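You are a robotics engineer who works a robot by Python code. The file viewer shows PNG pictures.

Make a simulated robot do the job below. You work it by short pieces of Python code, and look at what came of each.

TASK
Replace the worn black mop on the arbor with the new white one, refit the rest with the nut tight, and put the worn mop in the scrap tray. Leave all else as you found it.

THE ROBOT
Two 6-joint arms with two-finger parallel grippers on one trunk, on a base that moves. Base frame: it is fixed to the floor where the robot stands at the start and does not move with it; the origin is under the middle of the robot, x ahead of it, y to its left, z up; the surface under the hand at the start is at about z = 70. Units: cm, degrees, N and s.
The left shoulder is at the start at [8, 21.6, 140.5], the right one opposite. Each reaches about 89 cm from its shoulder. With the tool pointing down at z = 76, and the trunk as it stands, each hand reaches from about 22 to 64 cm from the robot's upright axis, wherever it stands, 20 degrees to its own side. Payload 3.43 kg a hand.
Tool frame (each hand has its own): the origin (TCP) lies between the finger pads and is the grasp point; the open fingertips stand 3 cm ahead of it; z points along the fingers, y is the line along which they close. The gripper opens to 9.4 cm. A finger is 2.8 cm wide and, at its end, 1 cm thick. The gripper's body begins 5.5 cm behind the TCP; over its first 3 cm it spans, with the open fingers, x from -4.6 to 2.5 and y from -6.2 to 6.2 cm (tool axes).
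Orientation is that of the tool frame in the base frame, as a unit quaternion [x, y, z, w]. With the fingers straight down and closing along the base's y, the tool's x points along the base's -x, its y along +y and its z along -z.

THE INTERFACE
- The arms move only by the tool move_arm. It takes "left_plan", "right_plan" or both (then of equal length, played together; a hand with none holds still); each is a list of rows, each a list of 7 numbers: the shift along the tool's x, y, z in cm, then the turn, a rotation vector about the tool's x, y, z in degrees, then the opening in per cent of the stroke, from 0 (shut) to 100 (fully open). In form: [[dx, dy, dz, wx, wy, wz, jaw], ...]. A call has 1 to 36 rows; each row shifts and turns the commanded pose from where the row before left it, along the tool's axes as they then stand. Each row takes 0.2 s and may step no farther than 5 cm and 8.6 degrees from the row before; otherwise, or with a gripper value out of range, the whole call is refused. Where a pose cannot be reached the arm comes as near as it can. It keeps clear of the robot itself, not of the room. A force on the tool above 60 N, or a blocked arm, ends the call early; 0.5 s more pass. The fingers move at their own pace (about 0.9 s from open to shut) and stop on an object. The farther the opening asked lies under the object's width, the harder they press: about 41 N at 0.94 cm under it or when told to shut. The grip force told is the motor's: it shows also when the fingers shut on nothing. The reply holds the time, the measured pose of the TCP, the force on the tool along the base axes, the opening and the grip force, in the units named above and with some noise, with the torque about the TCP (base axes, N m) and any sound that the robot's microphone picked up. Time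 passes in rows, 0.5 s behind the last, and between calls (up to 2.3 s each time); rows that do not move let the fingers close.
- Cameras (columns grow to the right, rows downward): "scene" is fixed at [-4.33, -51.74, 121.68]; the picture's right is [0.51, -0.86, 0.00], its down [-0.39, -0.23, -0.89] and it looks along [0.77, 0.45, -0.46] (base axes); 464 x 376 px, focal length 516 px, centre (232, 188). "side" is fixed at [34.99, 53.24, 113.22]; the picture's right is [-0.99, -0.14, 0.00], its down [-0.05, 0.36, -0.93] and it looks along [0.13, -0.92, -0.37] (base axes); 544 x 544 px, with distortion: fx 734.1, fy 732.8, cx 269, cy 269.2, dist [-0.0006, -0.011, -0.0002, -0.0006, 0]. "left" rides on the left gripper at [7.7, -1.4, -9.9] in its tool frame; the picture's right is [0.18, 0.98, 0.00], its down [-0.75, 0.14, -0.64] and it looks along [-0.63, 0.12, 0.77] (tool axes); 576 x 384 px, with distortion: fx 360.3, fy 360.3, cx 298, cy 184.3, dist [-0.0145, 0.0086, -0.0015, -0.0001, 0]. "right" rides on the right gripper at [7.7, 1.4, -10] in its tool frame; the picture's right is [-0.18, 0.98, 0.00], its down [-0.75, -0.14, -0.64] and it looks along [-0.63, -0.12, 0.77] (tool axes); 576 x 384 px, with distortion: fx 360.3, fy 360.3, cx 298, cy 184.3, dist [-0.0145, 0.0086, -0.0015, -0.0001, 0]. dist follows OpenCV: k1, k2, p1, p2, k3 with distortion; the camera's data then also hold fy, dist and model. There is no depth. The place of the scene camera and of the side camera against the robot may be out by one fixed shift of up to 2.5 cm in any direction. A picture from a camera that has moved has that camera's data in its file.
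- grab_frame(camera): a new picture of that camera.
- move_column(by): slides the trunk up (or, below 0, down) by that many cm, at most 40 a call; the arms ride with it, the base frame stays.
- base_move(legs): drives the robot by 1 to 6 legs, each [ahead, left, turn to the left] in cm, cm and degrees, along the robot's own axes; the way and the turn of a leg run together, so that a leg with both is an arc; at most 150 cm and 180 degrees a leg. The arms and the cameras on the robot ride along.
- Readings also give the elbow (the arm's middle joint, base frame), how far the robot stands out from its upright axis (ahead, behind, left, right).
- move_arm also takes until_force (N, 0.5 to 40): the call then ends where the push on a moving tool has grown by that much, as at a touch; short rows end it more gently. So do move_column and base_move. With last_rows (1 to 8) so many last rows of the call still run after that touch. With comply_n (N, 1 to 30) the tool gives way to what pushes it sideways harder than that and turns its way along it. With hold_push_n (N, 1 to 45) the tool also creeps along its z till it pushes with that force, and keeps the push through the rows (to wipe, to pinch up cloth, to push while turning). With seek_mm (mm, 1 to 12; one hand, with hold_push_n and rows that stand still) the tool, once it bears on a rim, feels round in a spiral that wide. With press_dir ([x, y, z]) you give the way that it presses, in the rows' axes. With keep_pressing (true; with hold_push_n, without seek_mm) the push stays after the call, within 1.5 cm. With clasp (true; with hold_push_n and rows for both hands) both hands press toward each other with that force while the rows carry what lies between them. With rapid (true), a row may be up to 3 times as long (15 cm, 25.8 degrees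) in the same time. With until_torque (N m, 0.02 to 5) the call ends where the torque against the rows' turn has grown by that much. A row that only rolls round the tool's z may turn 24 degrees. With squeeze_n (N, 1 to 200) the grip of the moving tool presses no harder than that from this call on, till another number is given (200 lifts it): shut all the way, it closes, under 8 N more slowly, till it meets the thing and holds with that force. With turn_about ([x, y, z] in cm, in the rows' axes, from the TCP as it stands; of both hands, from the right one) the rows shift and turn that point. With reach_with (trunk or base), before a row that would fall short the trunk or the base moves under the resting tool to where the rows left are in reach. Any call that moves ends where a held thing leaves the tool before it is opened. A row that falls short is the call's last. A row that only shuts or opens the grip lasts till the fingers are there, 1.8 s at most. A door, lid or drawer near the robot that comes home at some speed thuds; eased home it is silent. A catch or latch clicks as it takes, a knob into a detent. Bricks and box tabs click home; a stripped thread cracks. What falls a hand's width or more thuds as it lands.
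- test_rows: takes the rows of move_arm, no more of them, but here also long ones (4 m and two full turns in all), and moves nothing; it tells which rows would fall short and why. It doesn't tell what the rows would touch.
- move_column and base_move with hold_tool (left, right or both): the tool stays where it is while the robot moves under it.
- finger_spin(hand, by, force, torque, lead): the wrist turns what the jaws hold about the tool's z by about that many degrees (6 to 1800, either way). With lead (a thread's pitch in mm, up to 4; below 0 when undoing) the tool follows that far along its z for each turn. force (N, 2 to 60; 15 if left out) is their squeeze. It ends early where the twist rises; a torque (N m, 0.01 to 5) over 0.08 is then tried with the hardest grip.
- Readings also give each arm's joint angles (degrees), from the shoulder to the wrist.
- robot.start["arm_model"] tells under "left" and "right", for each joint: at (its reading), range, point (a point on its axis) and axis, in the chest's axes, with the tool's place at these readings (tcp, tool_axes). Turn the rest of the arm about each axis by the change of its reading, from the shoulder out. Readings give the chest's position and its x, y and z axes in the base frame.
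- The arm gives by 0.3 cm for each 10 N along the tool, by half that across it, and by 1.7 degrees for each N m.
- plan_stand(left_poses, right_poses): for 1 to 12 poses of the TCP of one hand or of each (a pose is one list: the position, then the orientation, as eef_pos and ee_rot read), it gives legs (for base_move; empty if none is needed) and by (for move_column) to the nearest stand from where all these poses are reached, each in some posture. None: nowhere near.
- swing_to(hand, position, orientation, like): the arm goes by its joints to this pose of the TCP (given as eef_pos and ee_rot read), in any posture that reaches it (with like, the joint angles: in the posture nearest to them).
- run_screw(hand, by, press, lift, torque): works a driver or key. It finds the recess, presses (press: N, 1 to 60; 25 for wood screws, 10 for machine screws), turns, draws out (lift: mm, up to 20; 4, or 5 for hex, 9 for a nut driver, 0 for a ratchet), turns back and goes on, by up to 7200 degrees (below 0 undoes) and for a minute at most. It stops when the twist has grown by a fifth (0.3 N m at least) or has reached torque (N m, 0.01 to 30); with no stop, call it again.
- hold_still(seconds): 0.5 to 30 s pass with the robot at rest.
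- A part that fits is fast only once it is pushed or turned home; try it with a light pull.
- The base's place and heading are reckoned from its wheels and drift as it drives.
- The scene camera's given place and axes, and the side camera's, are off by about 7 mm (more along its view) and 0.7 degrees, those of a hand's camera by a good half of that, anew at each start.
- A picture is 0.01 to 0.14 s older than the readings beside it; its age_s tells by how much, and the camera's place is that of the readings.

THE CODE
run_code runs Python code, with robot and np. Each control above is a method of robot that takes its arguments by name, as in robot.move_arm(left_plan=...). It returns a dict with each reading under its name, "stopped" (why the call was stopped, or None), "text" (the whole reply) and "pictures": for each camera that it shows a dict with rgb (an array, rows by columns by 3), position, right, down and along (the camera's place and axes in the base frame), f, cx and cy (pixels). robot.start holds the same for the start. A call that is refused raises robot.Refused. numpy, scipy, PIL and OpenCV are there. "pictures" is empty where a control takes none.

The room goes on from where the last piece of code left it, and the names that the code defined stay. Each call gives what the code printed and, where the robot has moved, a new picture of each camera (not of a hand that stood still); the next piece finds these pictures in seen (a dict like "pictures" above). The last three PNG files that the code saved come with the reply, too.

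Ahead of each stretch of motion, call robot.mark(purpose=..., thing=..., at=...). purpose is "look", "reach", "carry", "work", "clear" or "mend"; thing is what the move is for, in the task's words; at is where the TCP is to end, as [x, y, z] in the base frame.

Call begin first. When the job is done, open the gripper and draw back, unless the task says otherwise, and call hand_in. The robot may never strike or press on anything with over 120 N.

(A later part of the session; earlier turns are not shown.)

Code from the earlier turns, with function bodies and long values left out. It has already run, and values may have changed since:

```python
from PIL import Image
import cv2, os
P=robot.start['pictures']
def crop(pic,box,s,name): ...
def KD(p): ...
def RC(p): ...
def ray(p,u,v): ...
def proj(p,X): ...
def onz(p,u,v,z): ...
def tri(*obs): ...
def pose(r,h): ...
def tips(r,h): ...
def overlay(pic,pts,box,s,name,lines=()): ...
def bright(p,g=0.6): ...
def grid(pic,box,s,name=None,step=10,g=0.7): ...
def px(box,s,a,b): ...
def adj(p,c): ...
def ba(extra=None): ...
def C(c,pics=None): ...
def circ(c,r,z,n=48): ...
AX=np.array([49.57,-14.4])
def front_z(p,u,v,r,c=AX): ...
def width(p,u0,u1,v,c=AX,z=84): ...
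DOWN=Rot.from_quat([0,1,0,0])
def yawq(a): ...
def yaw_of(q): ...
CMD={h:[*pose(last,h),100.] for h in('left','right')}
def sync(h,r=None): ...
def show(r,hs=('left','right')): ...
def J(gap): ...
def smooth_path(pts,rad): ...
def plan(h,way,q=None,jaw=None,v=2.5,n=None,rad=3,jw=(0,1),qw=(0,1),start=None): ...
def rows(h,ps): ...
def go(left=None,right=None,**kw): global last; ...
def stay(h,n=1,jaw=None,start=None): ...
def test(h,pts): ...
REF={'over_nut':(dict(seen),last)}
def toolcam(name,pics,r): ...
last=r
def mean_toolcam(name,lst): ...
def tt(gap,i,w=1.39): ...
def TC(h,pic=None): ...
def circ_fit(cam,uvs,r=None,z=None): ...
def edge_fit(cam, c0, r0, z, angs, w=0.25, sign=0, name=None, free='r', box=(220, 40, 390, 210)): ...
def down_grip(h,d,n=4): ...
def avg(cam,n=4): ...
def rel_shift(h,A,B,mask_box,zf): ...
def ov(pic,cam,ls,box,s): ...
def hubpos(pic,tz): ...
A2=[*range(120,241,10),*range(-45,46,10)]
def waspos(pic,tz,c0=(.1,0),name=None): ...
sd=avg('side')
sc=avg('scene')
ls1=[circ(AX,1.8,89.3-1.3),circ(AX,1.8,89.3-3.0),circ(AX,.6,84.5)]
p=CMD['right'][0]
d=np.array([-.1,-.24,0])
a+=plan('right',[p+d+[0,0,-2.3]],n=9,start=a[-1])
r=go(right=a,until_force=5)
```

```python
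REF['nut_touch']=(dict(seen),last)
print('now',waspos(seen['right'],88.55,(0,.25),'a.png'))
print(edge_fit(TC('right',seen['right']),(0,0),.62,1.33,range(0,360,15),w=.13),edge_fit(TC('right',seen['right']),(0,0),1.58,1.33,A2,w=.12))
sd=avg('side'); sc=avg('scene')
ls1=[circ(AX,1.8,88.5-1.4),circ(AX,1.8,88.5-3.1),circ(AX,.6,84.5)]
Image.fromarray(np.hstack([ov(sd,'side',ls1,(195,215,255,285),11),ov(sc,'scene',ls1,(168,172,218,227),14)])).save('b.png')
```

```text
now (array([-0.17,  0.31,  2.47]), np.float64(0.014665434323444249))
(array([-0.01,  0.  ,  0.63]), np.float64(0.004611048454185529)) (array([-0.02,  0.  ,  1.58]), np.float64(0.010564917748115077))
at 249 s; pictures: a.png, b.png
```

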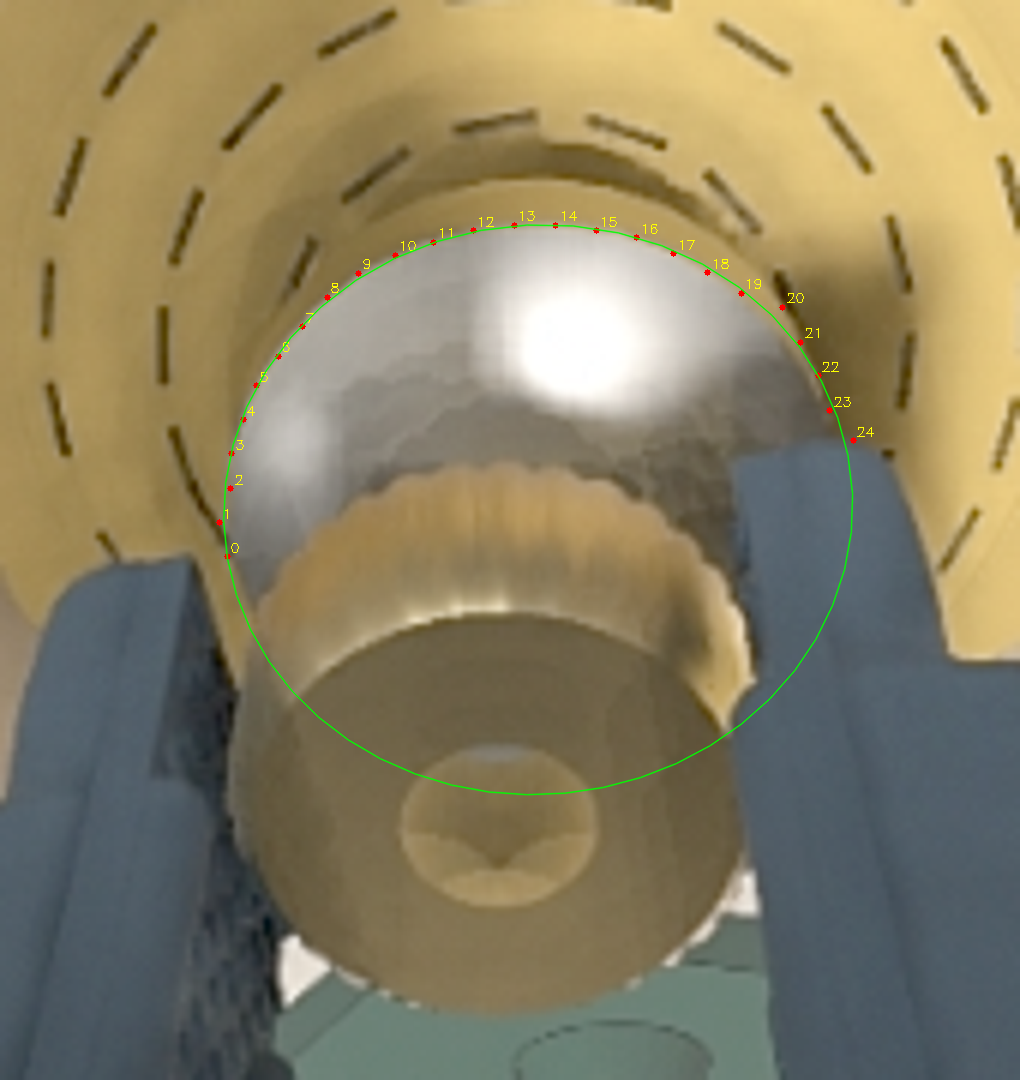

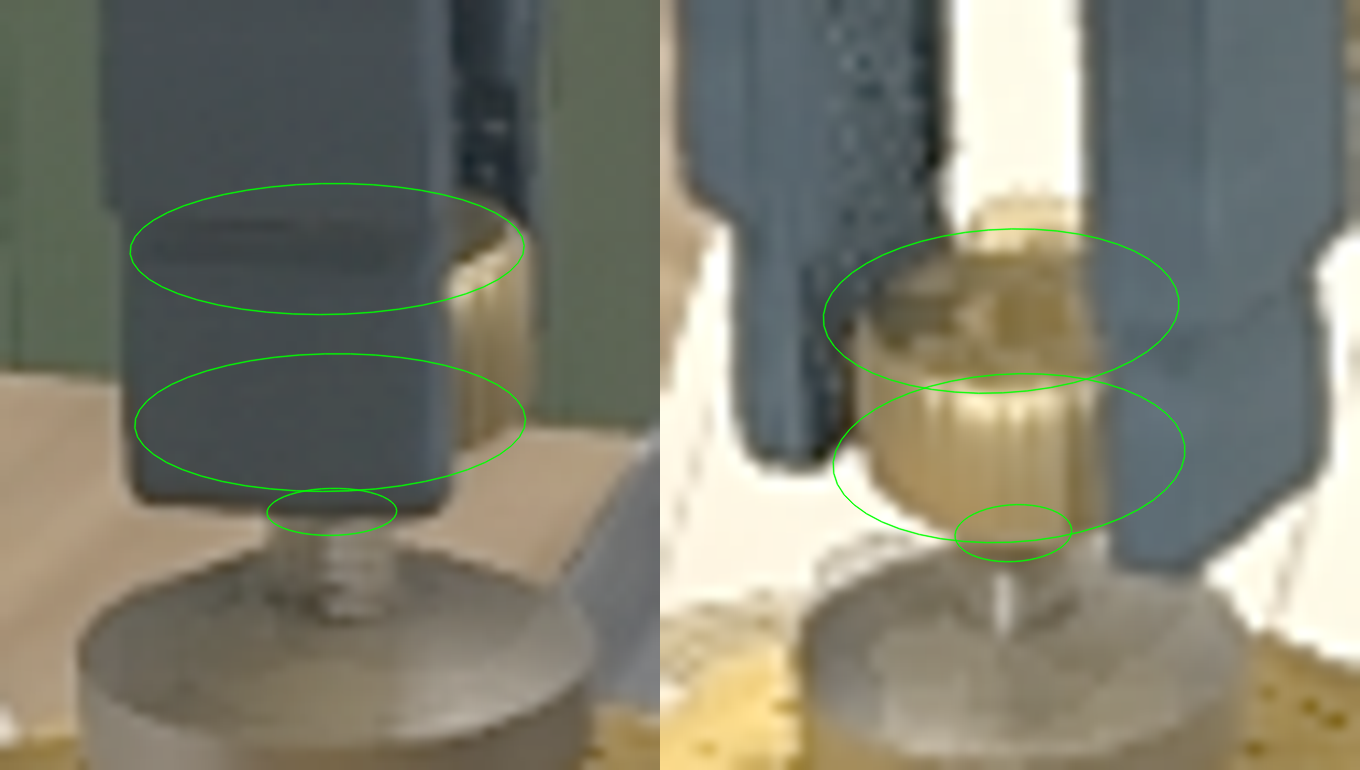

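```python
CMD['right'][1]=DOWN
p=CMD['right'][0]; d=np.array([.02,.26,0])
a=[[p+d*k+[0,0,.04],DOWN,0] for k in(.15,.4,.65,.87,1)]; a+=plan('right',[p+d+[0,0,-1.5]],n=8,start=a[-1])
r=go(right=a,until_force=5)
```

```text
t 251.9 stopped stopped in row 11 (right hand): the force on the tool changed by as much as was asked; the commanded pose now lies on the row's line, as far along as the tool got chest z 140.49
  right [ 49.58 -14.47  87.61] yaw/tilt [ 0.   -0.11 -0.  ] F [0.9, -0.9, -1.5] T [-0.13, 0.0, -0.08] gap 3.49 grip 20.0 q [-9.9, 10.4, 0.0, 90.9, 0.0, -101.1, 9.8]
  > right joints allow a turn about the tool's z of: [160.0, -180.0]
  > stopped in row 11 (right hand): the force on the tool changed by as much as was asked; the commanded pose now lies on the row's line, as far along as the tool got
at 252 s; pictures: scene, right, side
```

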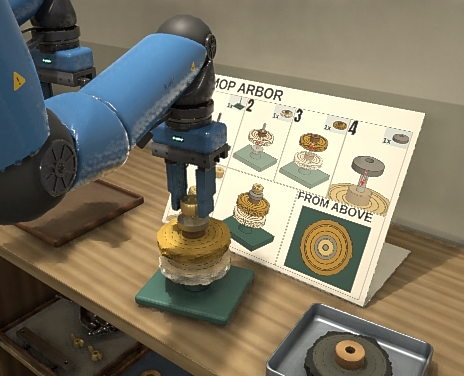

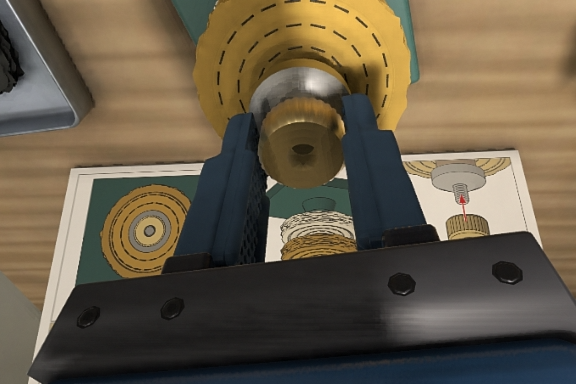

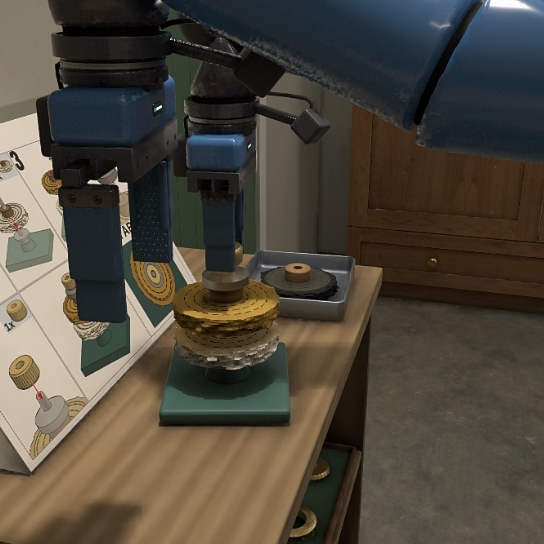

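```python
REF['nut_on']=(dict(seen),last)
robot.mark(purpose='work',thing='nut',at=[49.55,-14.42,86.9])
r=robot.finger_spin(hand='right',by=1800,force=15,lead=1.6); last=r; show(r,('right',))
```

```text
t 314.8 stopped None chest z 140.5
  right [ 49.53 -14.31  87.05] yaw/tilt [-140.23    0.34   -0.73] F [-0.3, 0.0, -0.4] T [0.01, -0.01, 0.0] gap 5.4 grip 0.0 q [-10.2, 10.7, 0.0, 89.5, -0.7, -100.7, 150.3]
  > fingers rolled: 1040.0
  > strokes: 7
at 315 s; pictures: scene, right, side
```

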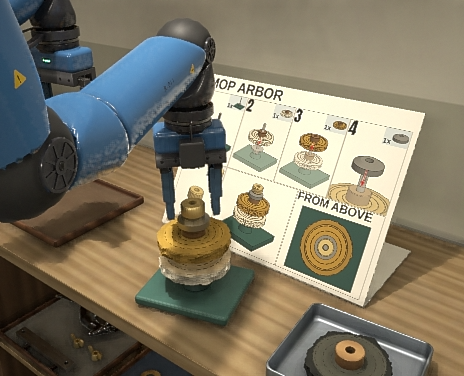

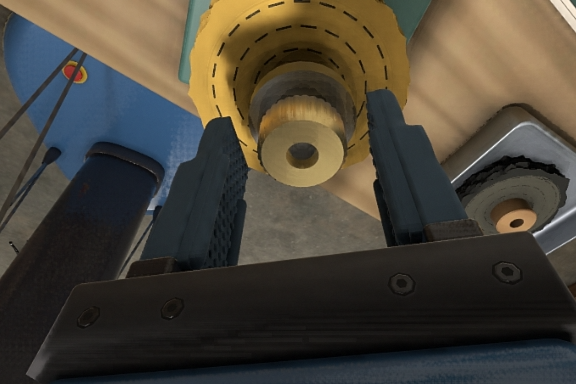

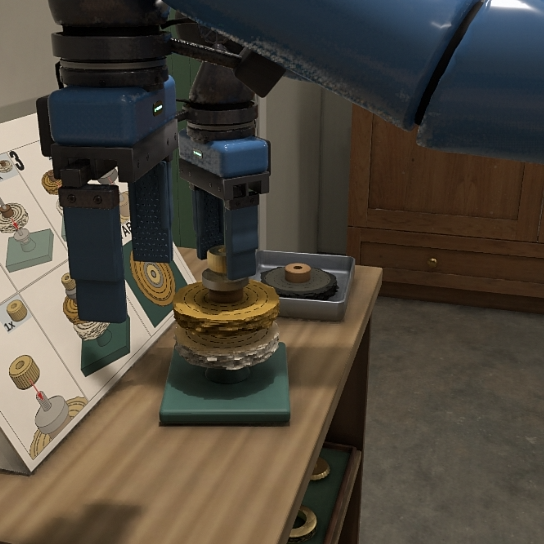

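```python
REF['spin_on1']=(dict(seen),last)
sd=avg('side'); sc=avg('scene')
Image.fromarray(np.hstack([grid(P['scene'],(170,190,220,240),10),grid(sc,(170,190,220,240),10)])).save('a.png')
Image.fromarray(np.hstack([grid(P['side'],(195,235,255,305),10),grid(sd,(195,235,255,305),10)])).save('b.png')
```

```text
at 315 s; pictures: a.png, b.png
```

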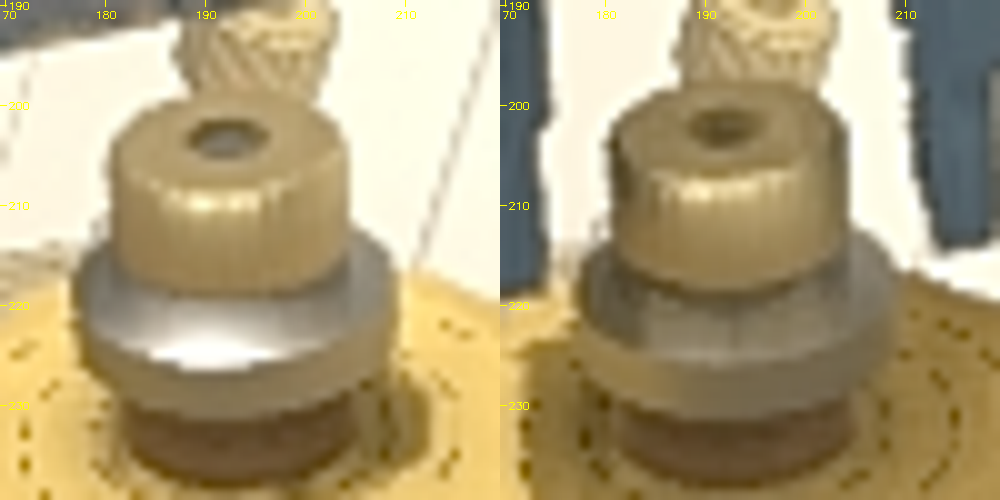

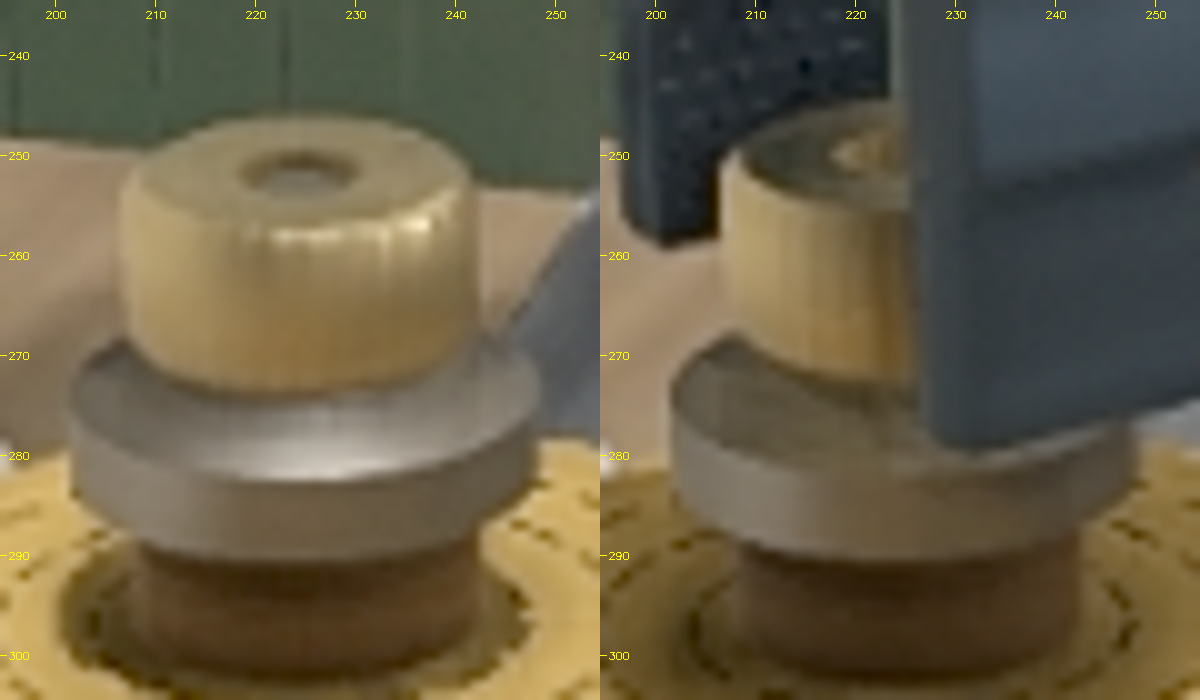

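```python
r=robot.finger_spin(hand='right',by=720,force=15,lead=1.6); last=r; show(r,('right',))
sd=avg('side'); sc=avg('scene')
Image.fromarray(np.hstack([grid(P['scene'],(170,190,220,240),10),grid(sc,(170,190,220,240),10)])).save('a.png')
Image.fromarray(np.hstack([grid(P['side'],(195,235,255,305),10),grid(sd,(195,235,255,305),10)])).save('b.png')
```

```text
t 377.8 stopped it turns too hard, or the strokes slip, at about 0.57 N m chest z 140.5
  right [ 49.59 -14.31  86.79] yaw/tilt [110.78   0.93  -0.33] F [1.0, 0.7, -0.5] T [0.01, 0.04, 0.03] gap 5.31 grip 0.1 q [-9.9, 11.1, 0.0, 88.6, -0.2, -100.5, -100.9]
  > fingers rolled: 469.0
  > strokes: 7
  > stopped: it turns too hard, or the strokes slip, at about 0.57 N m
at 378 s; pictures: scene, right, side, a.png, b.png
```

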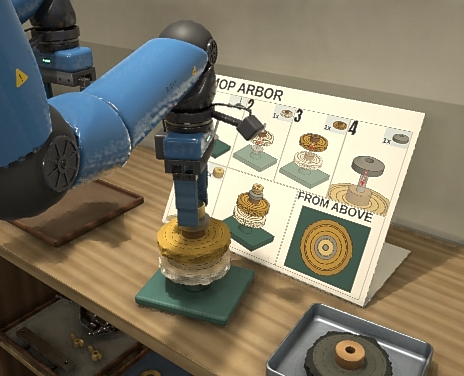

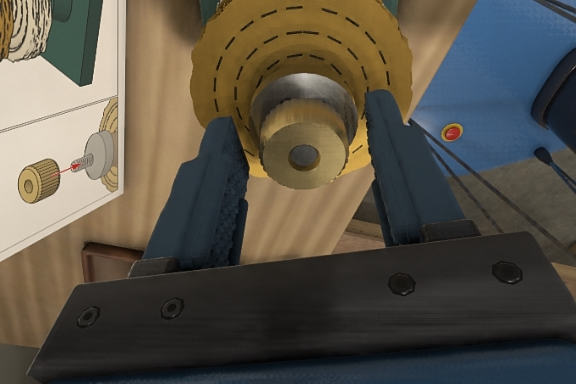

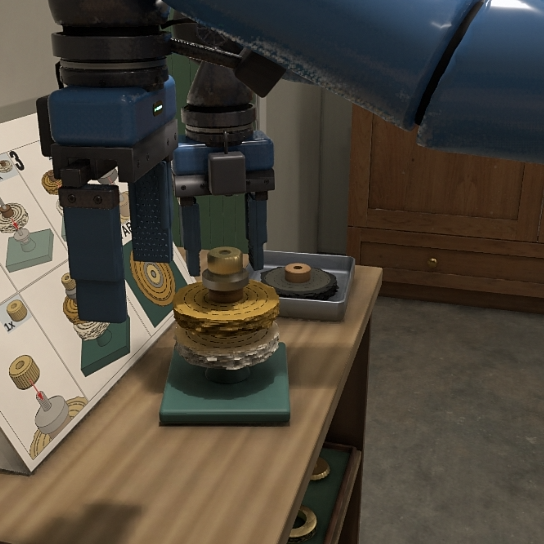

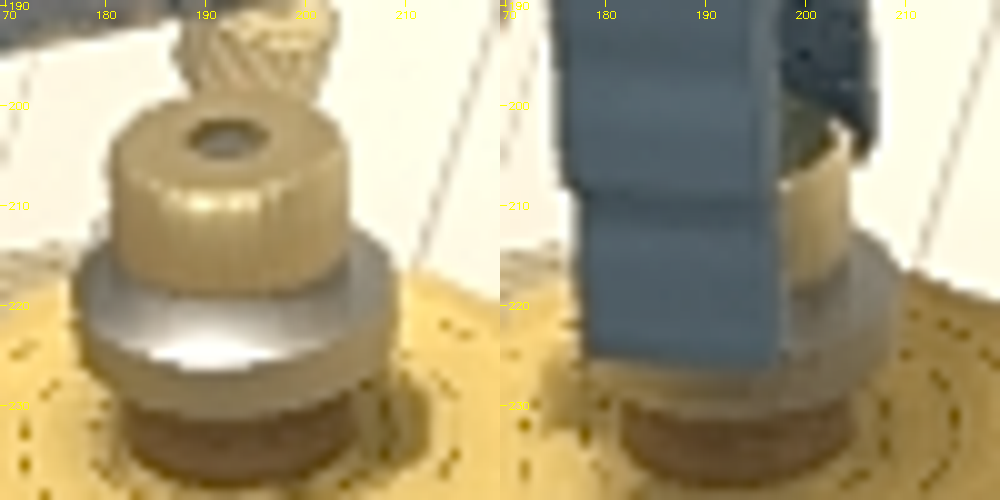

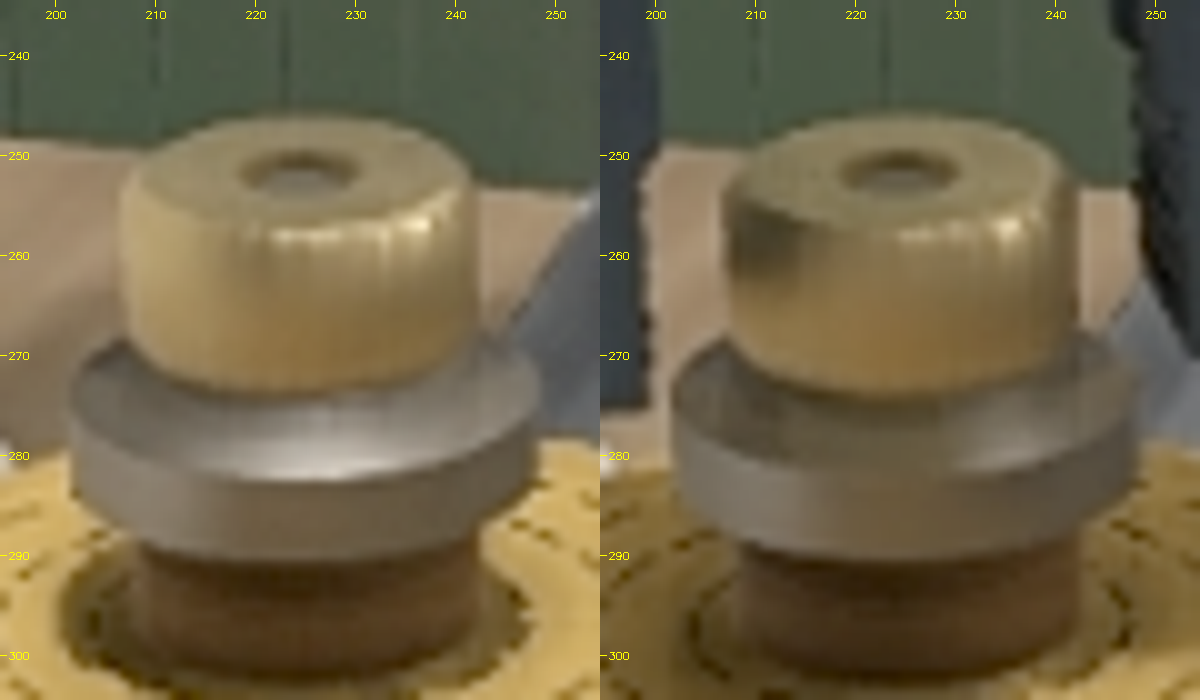

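```python
REF['spin_on2']=(dict(seen),last)
def top_edge(pic):
    im=pic['rgb'].astype(float); im=(im/255)**2.2; out=[]
    for u in range(217,232):
        col=im[241:250,u,0]; bg=col[:3].mean(); fg=col[-2:].mean() if False else im[248,u,0]
        fr=np.clip((im[243:248,u,0]-bg)/(fg-bg),-.3,1.3); out.append(247.5-fr.sum())
    return np.mean(out)
print(top_edge(P['side']),top_edge(REF['over_nut'][0]['side']),top_edge(avg('side',6)),[round(top_edge(avg('side',1)),2) for i in range(4)])
```

```text
246.59083663607043 246.4059016523837 246.53635759798544 [np.float64(246.56), np.float64(246.55), np.float64(246.53), np.float64(246.54)]
at 378 s; pictures: none, as the robot has not moved
```

```python
sync('right'); CMD['right'][2]=J(5.3)
r=robot.move_arm(right_plan=[[0,0,0,0,0,0,0]]*3,squeeze_n=200); last=r; show(r,('right',)); y0=yaw_of(pose(r,'right')[1])[0]
r=robot.move_arm(right_plan=[[0,0,.001,0,0,2,0]]*15,until_torque=0.9); last=r; show(r,('right',)); print('turned',y0-yaw_of(pose(r,'right')[1])[0])
```

```text
t 379.0 stopped None chest z 140.5
  right [ 49.57 -14.32  86.84] yaw/tilt [110.78   0.99  -0.43] F [-0.9, 0.0, 0.8] T [0.0, 0.01, 0.0] gap 3.46 grip 41.0 q [-9.9, 11.1, 0.0, 88.5, -0.2, -100.7, -100.9]
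  > right joints allow a turn about the tool's z of: [270.0, -70.0]
t 383.1 stopped None chest z 140.5
  right [ 49.55 -14.31  86.82] yaw/tilt [81.65  1.08 -0.33] F [-2.1, 1.5, 1.1] T [0.02, 0.04, 0.44] gap 3.52 grip 41.2 q [-9.9, 11.1, 0.0, 88.6, -0.2, -100.6, -71.7]
  > right joints allow a turn about the tool's z of: [240.0, -100.0]
turned 29.127148703218637
at 383 s; pictures: scene, right, side
```

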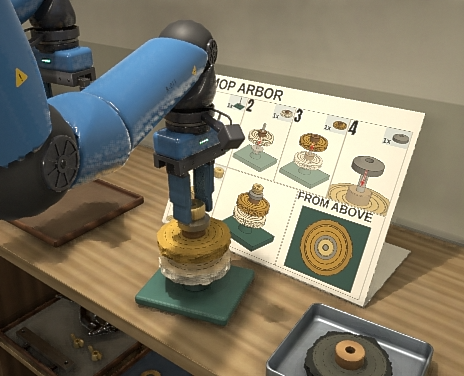

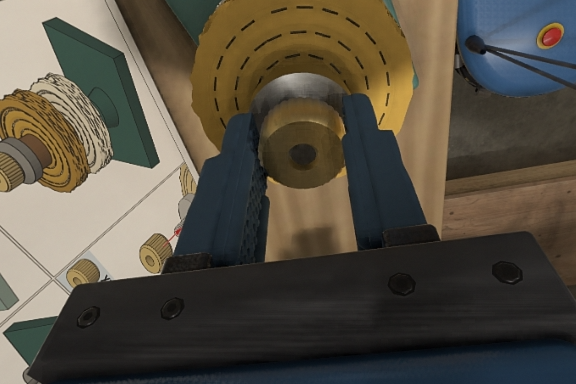

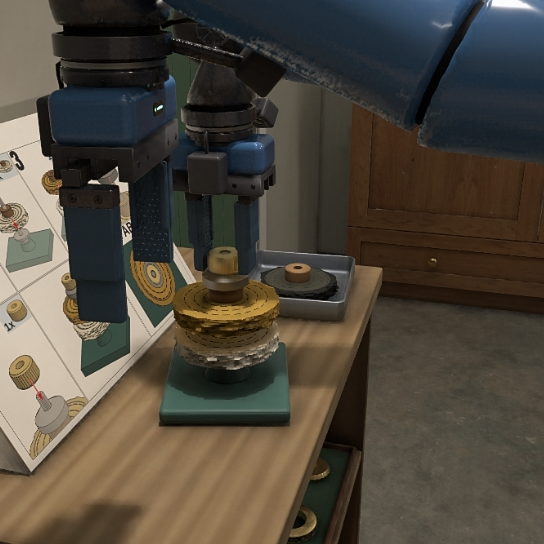

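```python
REF['tight1']=(dict(seen),last)
rr=avg('right',4)
Image.fromarray(np.hstack([grid(REF['spin_on2'][0]['right'],(250,85,360,200),6),grid(rr,(250,85,360,200),6)])).save('a.png')
sd=avg('side',6); print(top_edge(sd))
Image.fromarray(np.hstack([grid(REF['spin_on2'][0]['side'],(155,235,300,430),4.5),grid(sd,(155,235,300,430),4.5)])).save('b.png')
```

```text
246.52183196997663
at 383 s; pictures: a.png, b.png
```

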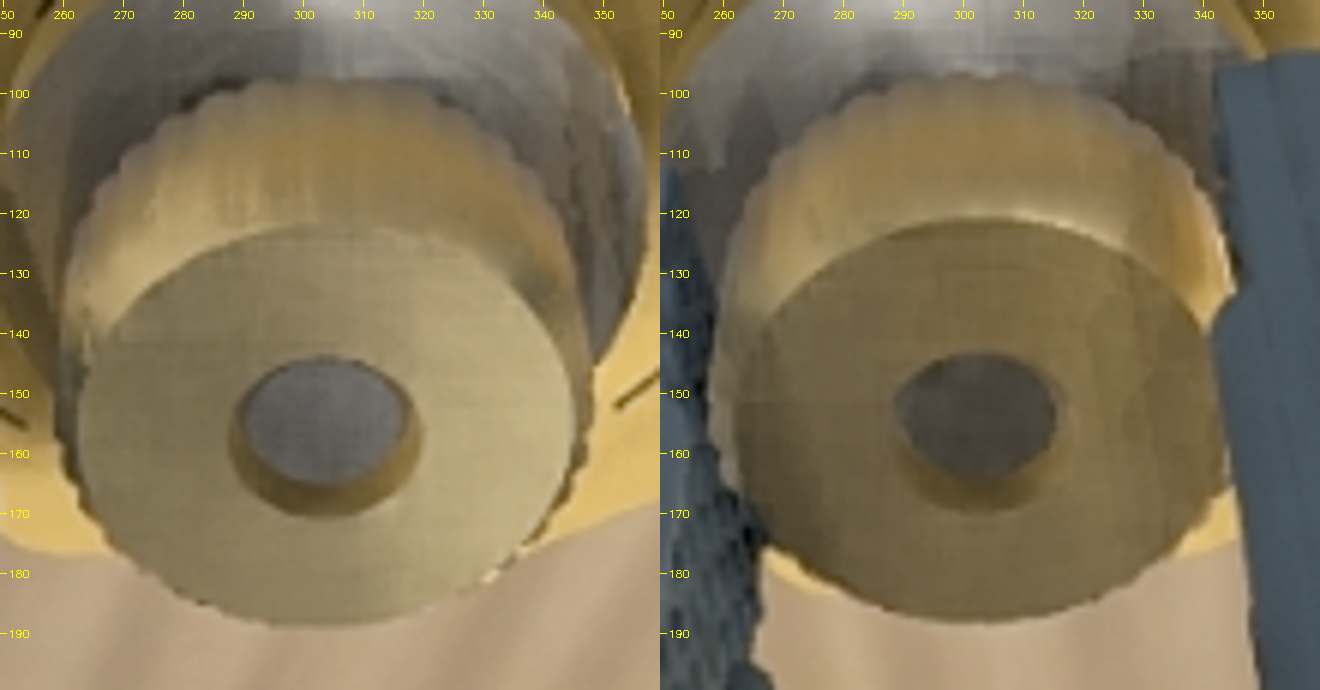

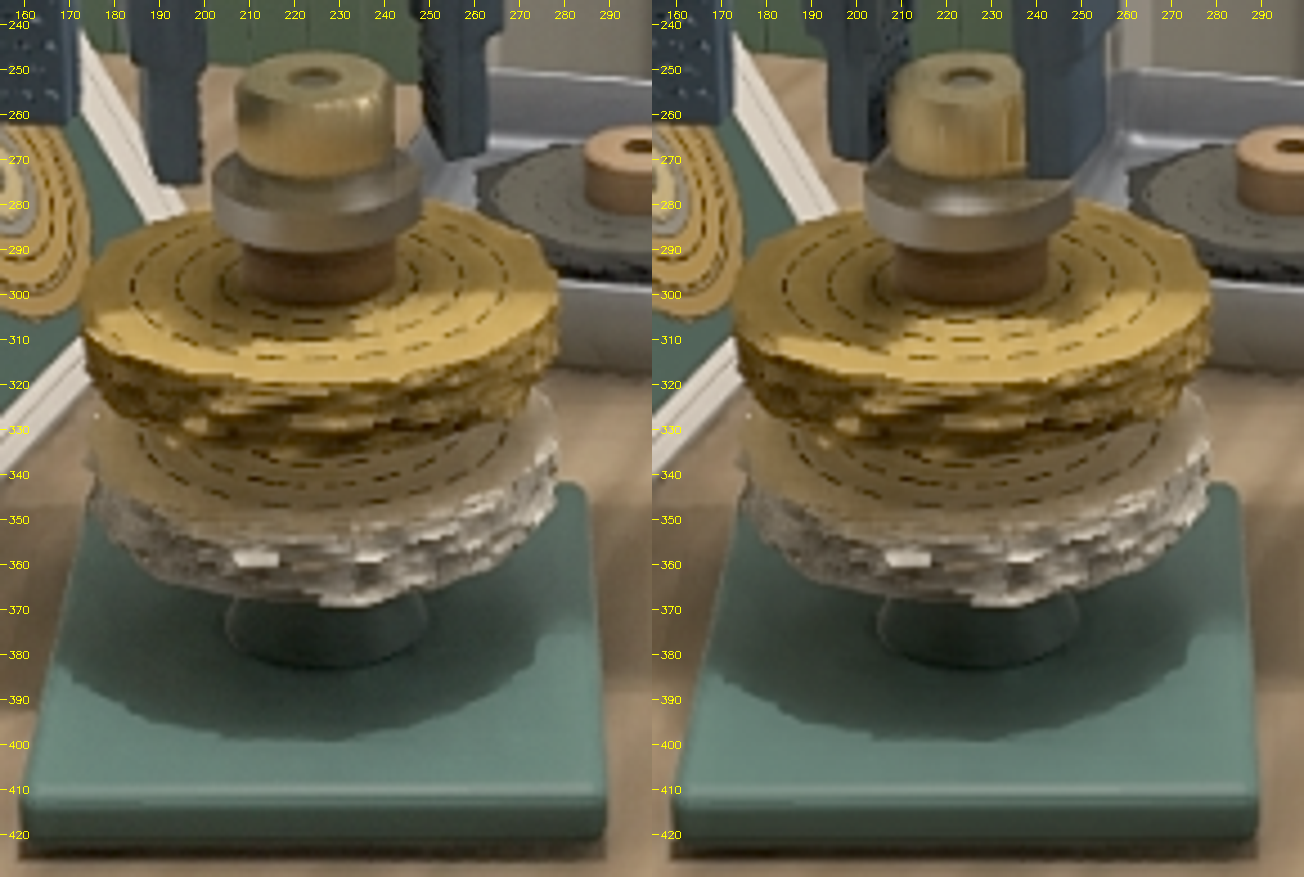

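```python
y0=yaw_of(pose(last,'right')[1])[0]
r=robot.move_arm(right_plan=[[0,0,0,0,0,2.5,0]]*6,until_torque=0.5); last=r; show(r,('right',)); print('turned',y0-yaw_of(pose(r,'right')[1])[0])
r2=avg('right',4); sd2=avg('side',6); print(top_edge(sd2))
Image.fromarray(np.hstack([grid(rr,(255,88,355,140),7),grid(r2,(255,88,355,140),7)])).save('a.png')
def knurl(pic,z=3.0,r=1.76):
    cam=TC('right',pic); an=np.arange(-55,55,.5); im=pic['rgb'].astype(np.float32); out=[]
    for rr_ in np.arange(1.6,1.95,.01):
        X=np.c_[.03+rr_*np.cos(np.radians(an)),rr_*np.sin(np.radians(an)),np.full(len(an),z)]; uv=proj(cam,X).astype(np.float32)
        out.append(cv2.remap(im,uv[None,:,0],uv[None,:,1],cv2.INTER_CUBIC)[0])
    return np.clip(np.array(out),0,255).astype(np.uint8)
Image.fromarray(np.vstack([knurl(x) for x in(REF['spin_on2'][0]['right'],rr,r2)])).resize((1320,630),Image.BICUBIC).save('b.png')
```

```text
t 384.6 stopped None chest z 140.49
  right [ 49.57 -14.5   86.78] yaw/tilt [66.02  0.8  -0.24] F [-2.0, 0.0, 0.7] T [0.02, -0.05, 0.03] gap 3.47 grip 39.2 q [-9.9, 10.9, 0.0, 88.8, -0.2, -100.5, -56.1]
  > right joints allow a turn about the tool's z of: [220.0, -110.0]
turned 15.637128637548756
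246.70734303242898
at 385 s; pictures: scene, right, side, a.png, b.png
```

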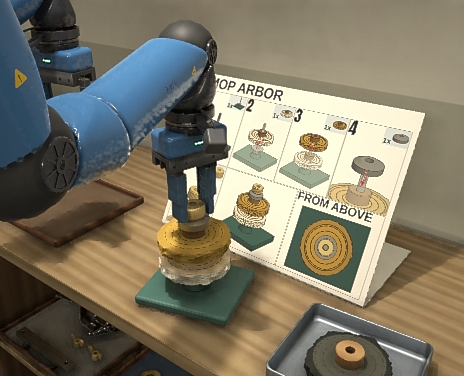

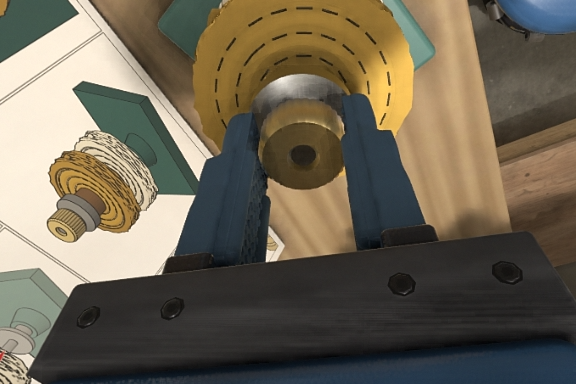

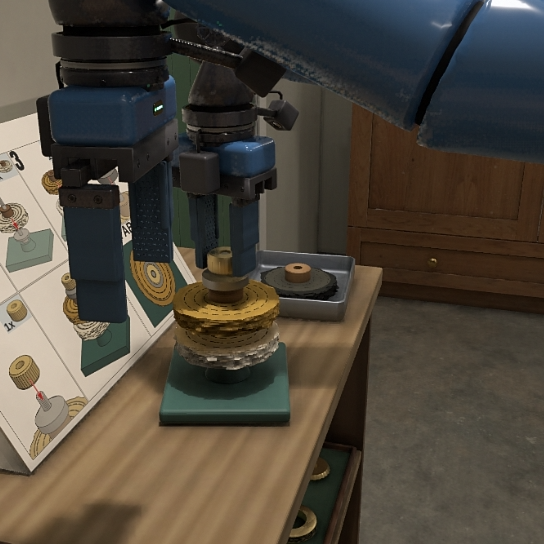

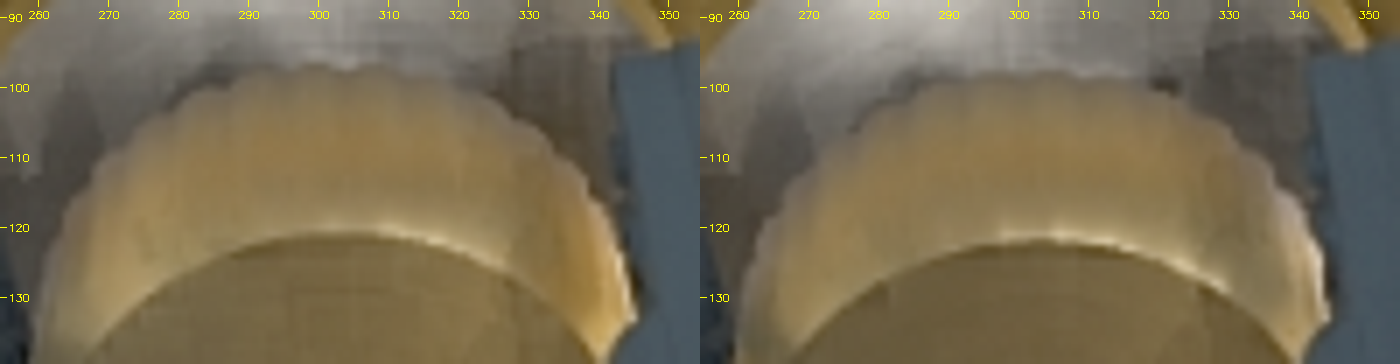

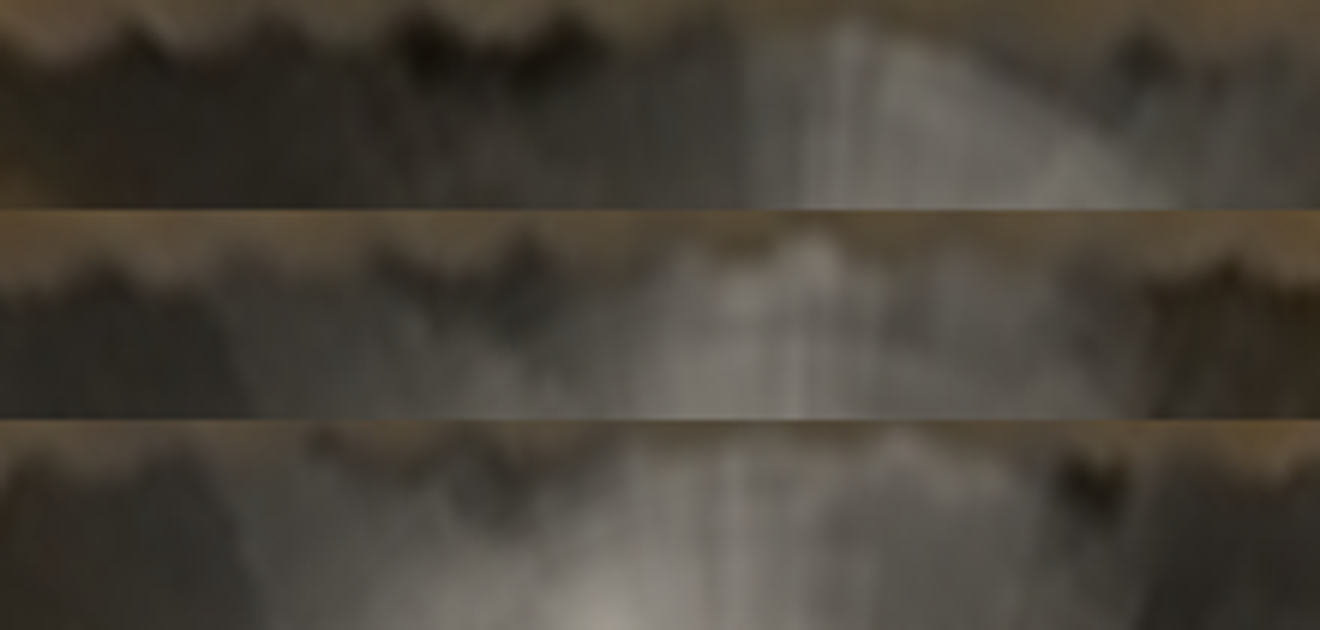

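```python
print(last['text'][-400:])
sync('right'); CMD['right'][2]=0
robot.mark(purpose='clear',thing='nut',at=[49,-34,93])
p=CMD['right'][0]
ps=stay('right',2,jaw=J(6.5))
ps+=plan('right',[(p[0],p[1],92.3),(49,-34,93)],q=DOWN,jaw=100,n=15,rad=2.5,qw=(.12,1),jw=(.1,.7),start=ps[-1])
r=go(right=ps)
sd=avg('side'); sc=avg('scene')
Image.fromarray(np.hstack([grid(P['side'],(150,230,370,440),3.2),grid(sd,(150,230,370,440),3.2)])).save('a.png')
grid(sc,(0,150,464,376),3,'b.png')
```

```text
ht_joint angles: [-9.9, 10.9, 0.0, 88.8, -0.2, -100.5, -56.1]
right_elbow: [18.26, -19.96, 105.62]
right joints allow a turn about the tool's z of: [220.0, -110.0]
trunk travel left (down, up): [-73.7, 10.3]
robot x, y, heading: [-0.04, -0.1, -0.0]
stands out: [55.6, 33.2, 30.4, 30.5]
chest position: [0.07, 0.06, 140.49]
chest axes: [[1.0, 0.0, -0.0001], [0.0, 1.0, -0.0001], [0.0001, 0.0001, 1.0]]
t 388.9 stopped None chest z 140.5
  right [ 48.99 -33.87  93.08] yaw/tilt [-0.11  0.11  0.23] F [0.6, 0.2, 0.2] T [-0.02, 0.0, 0.01] gap 9.39 grip 0.0 q [16.8, 13.1, 0.0, 97.4, 0.2, -110.5, -16.6]
  > right joints allow a turn about the tool's z of: [180.0, -150.0]
at 389 s; pictures: scene, right, side, a.png, b.png
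```

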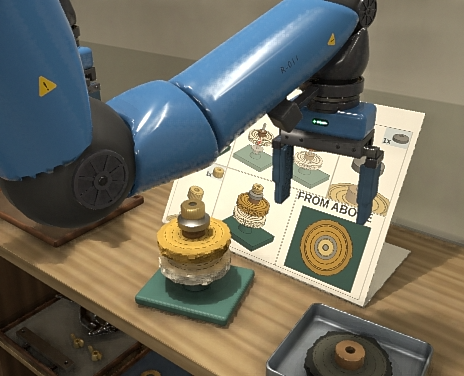

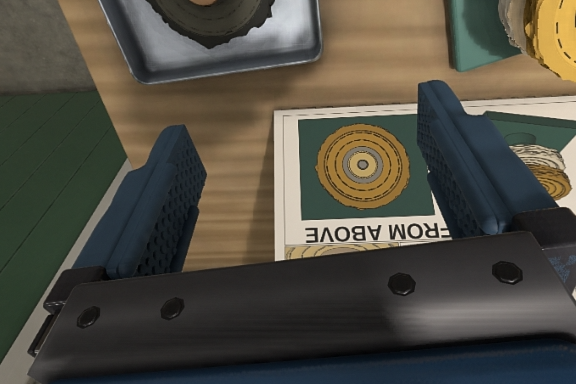

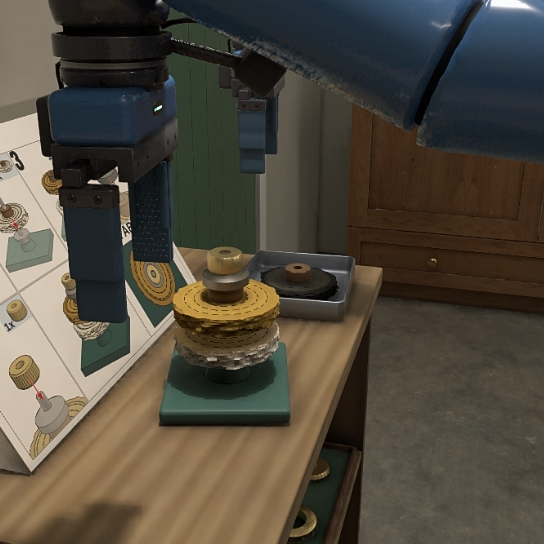

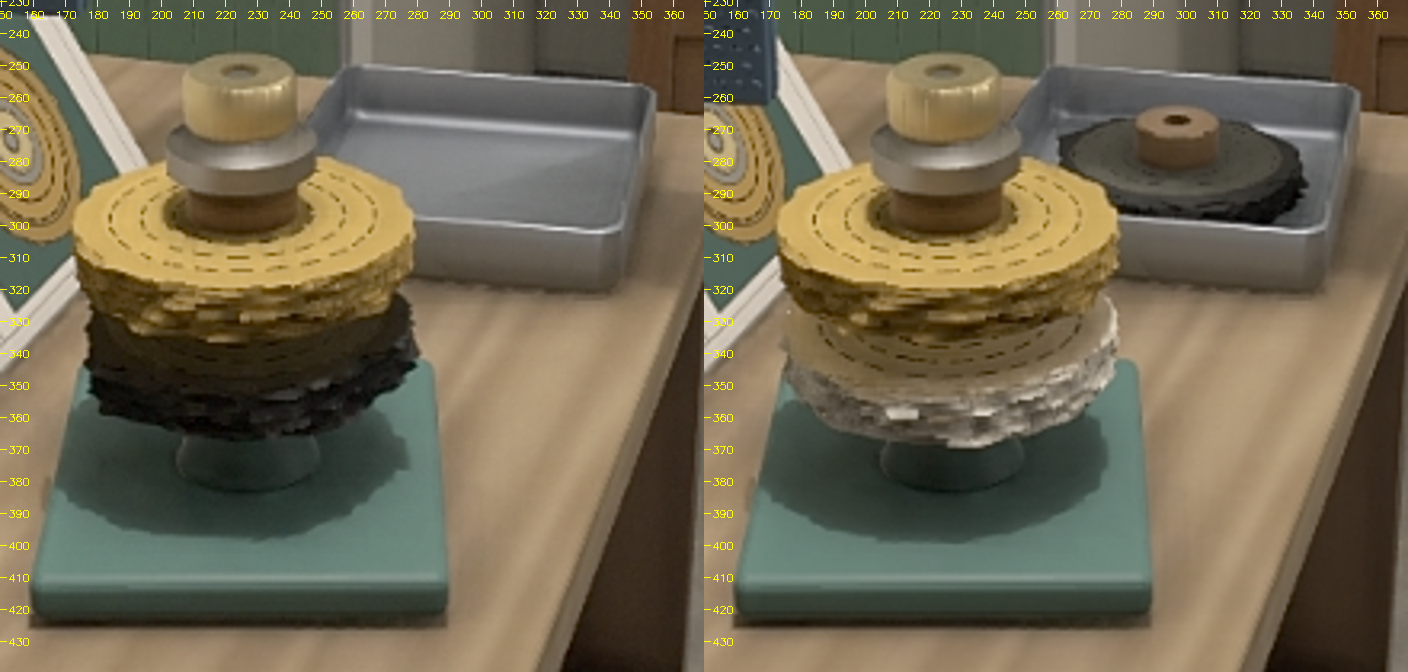

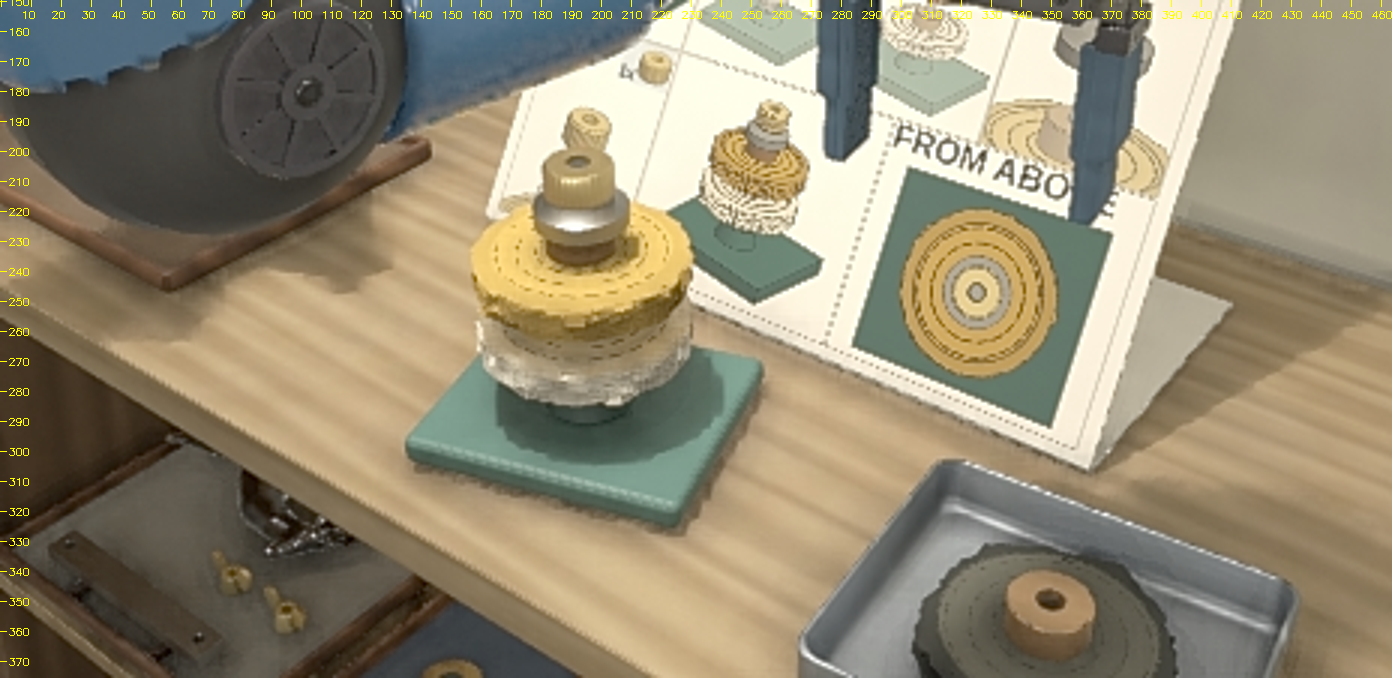

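Request:
hand_in()

```text
Handed in.
```

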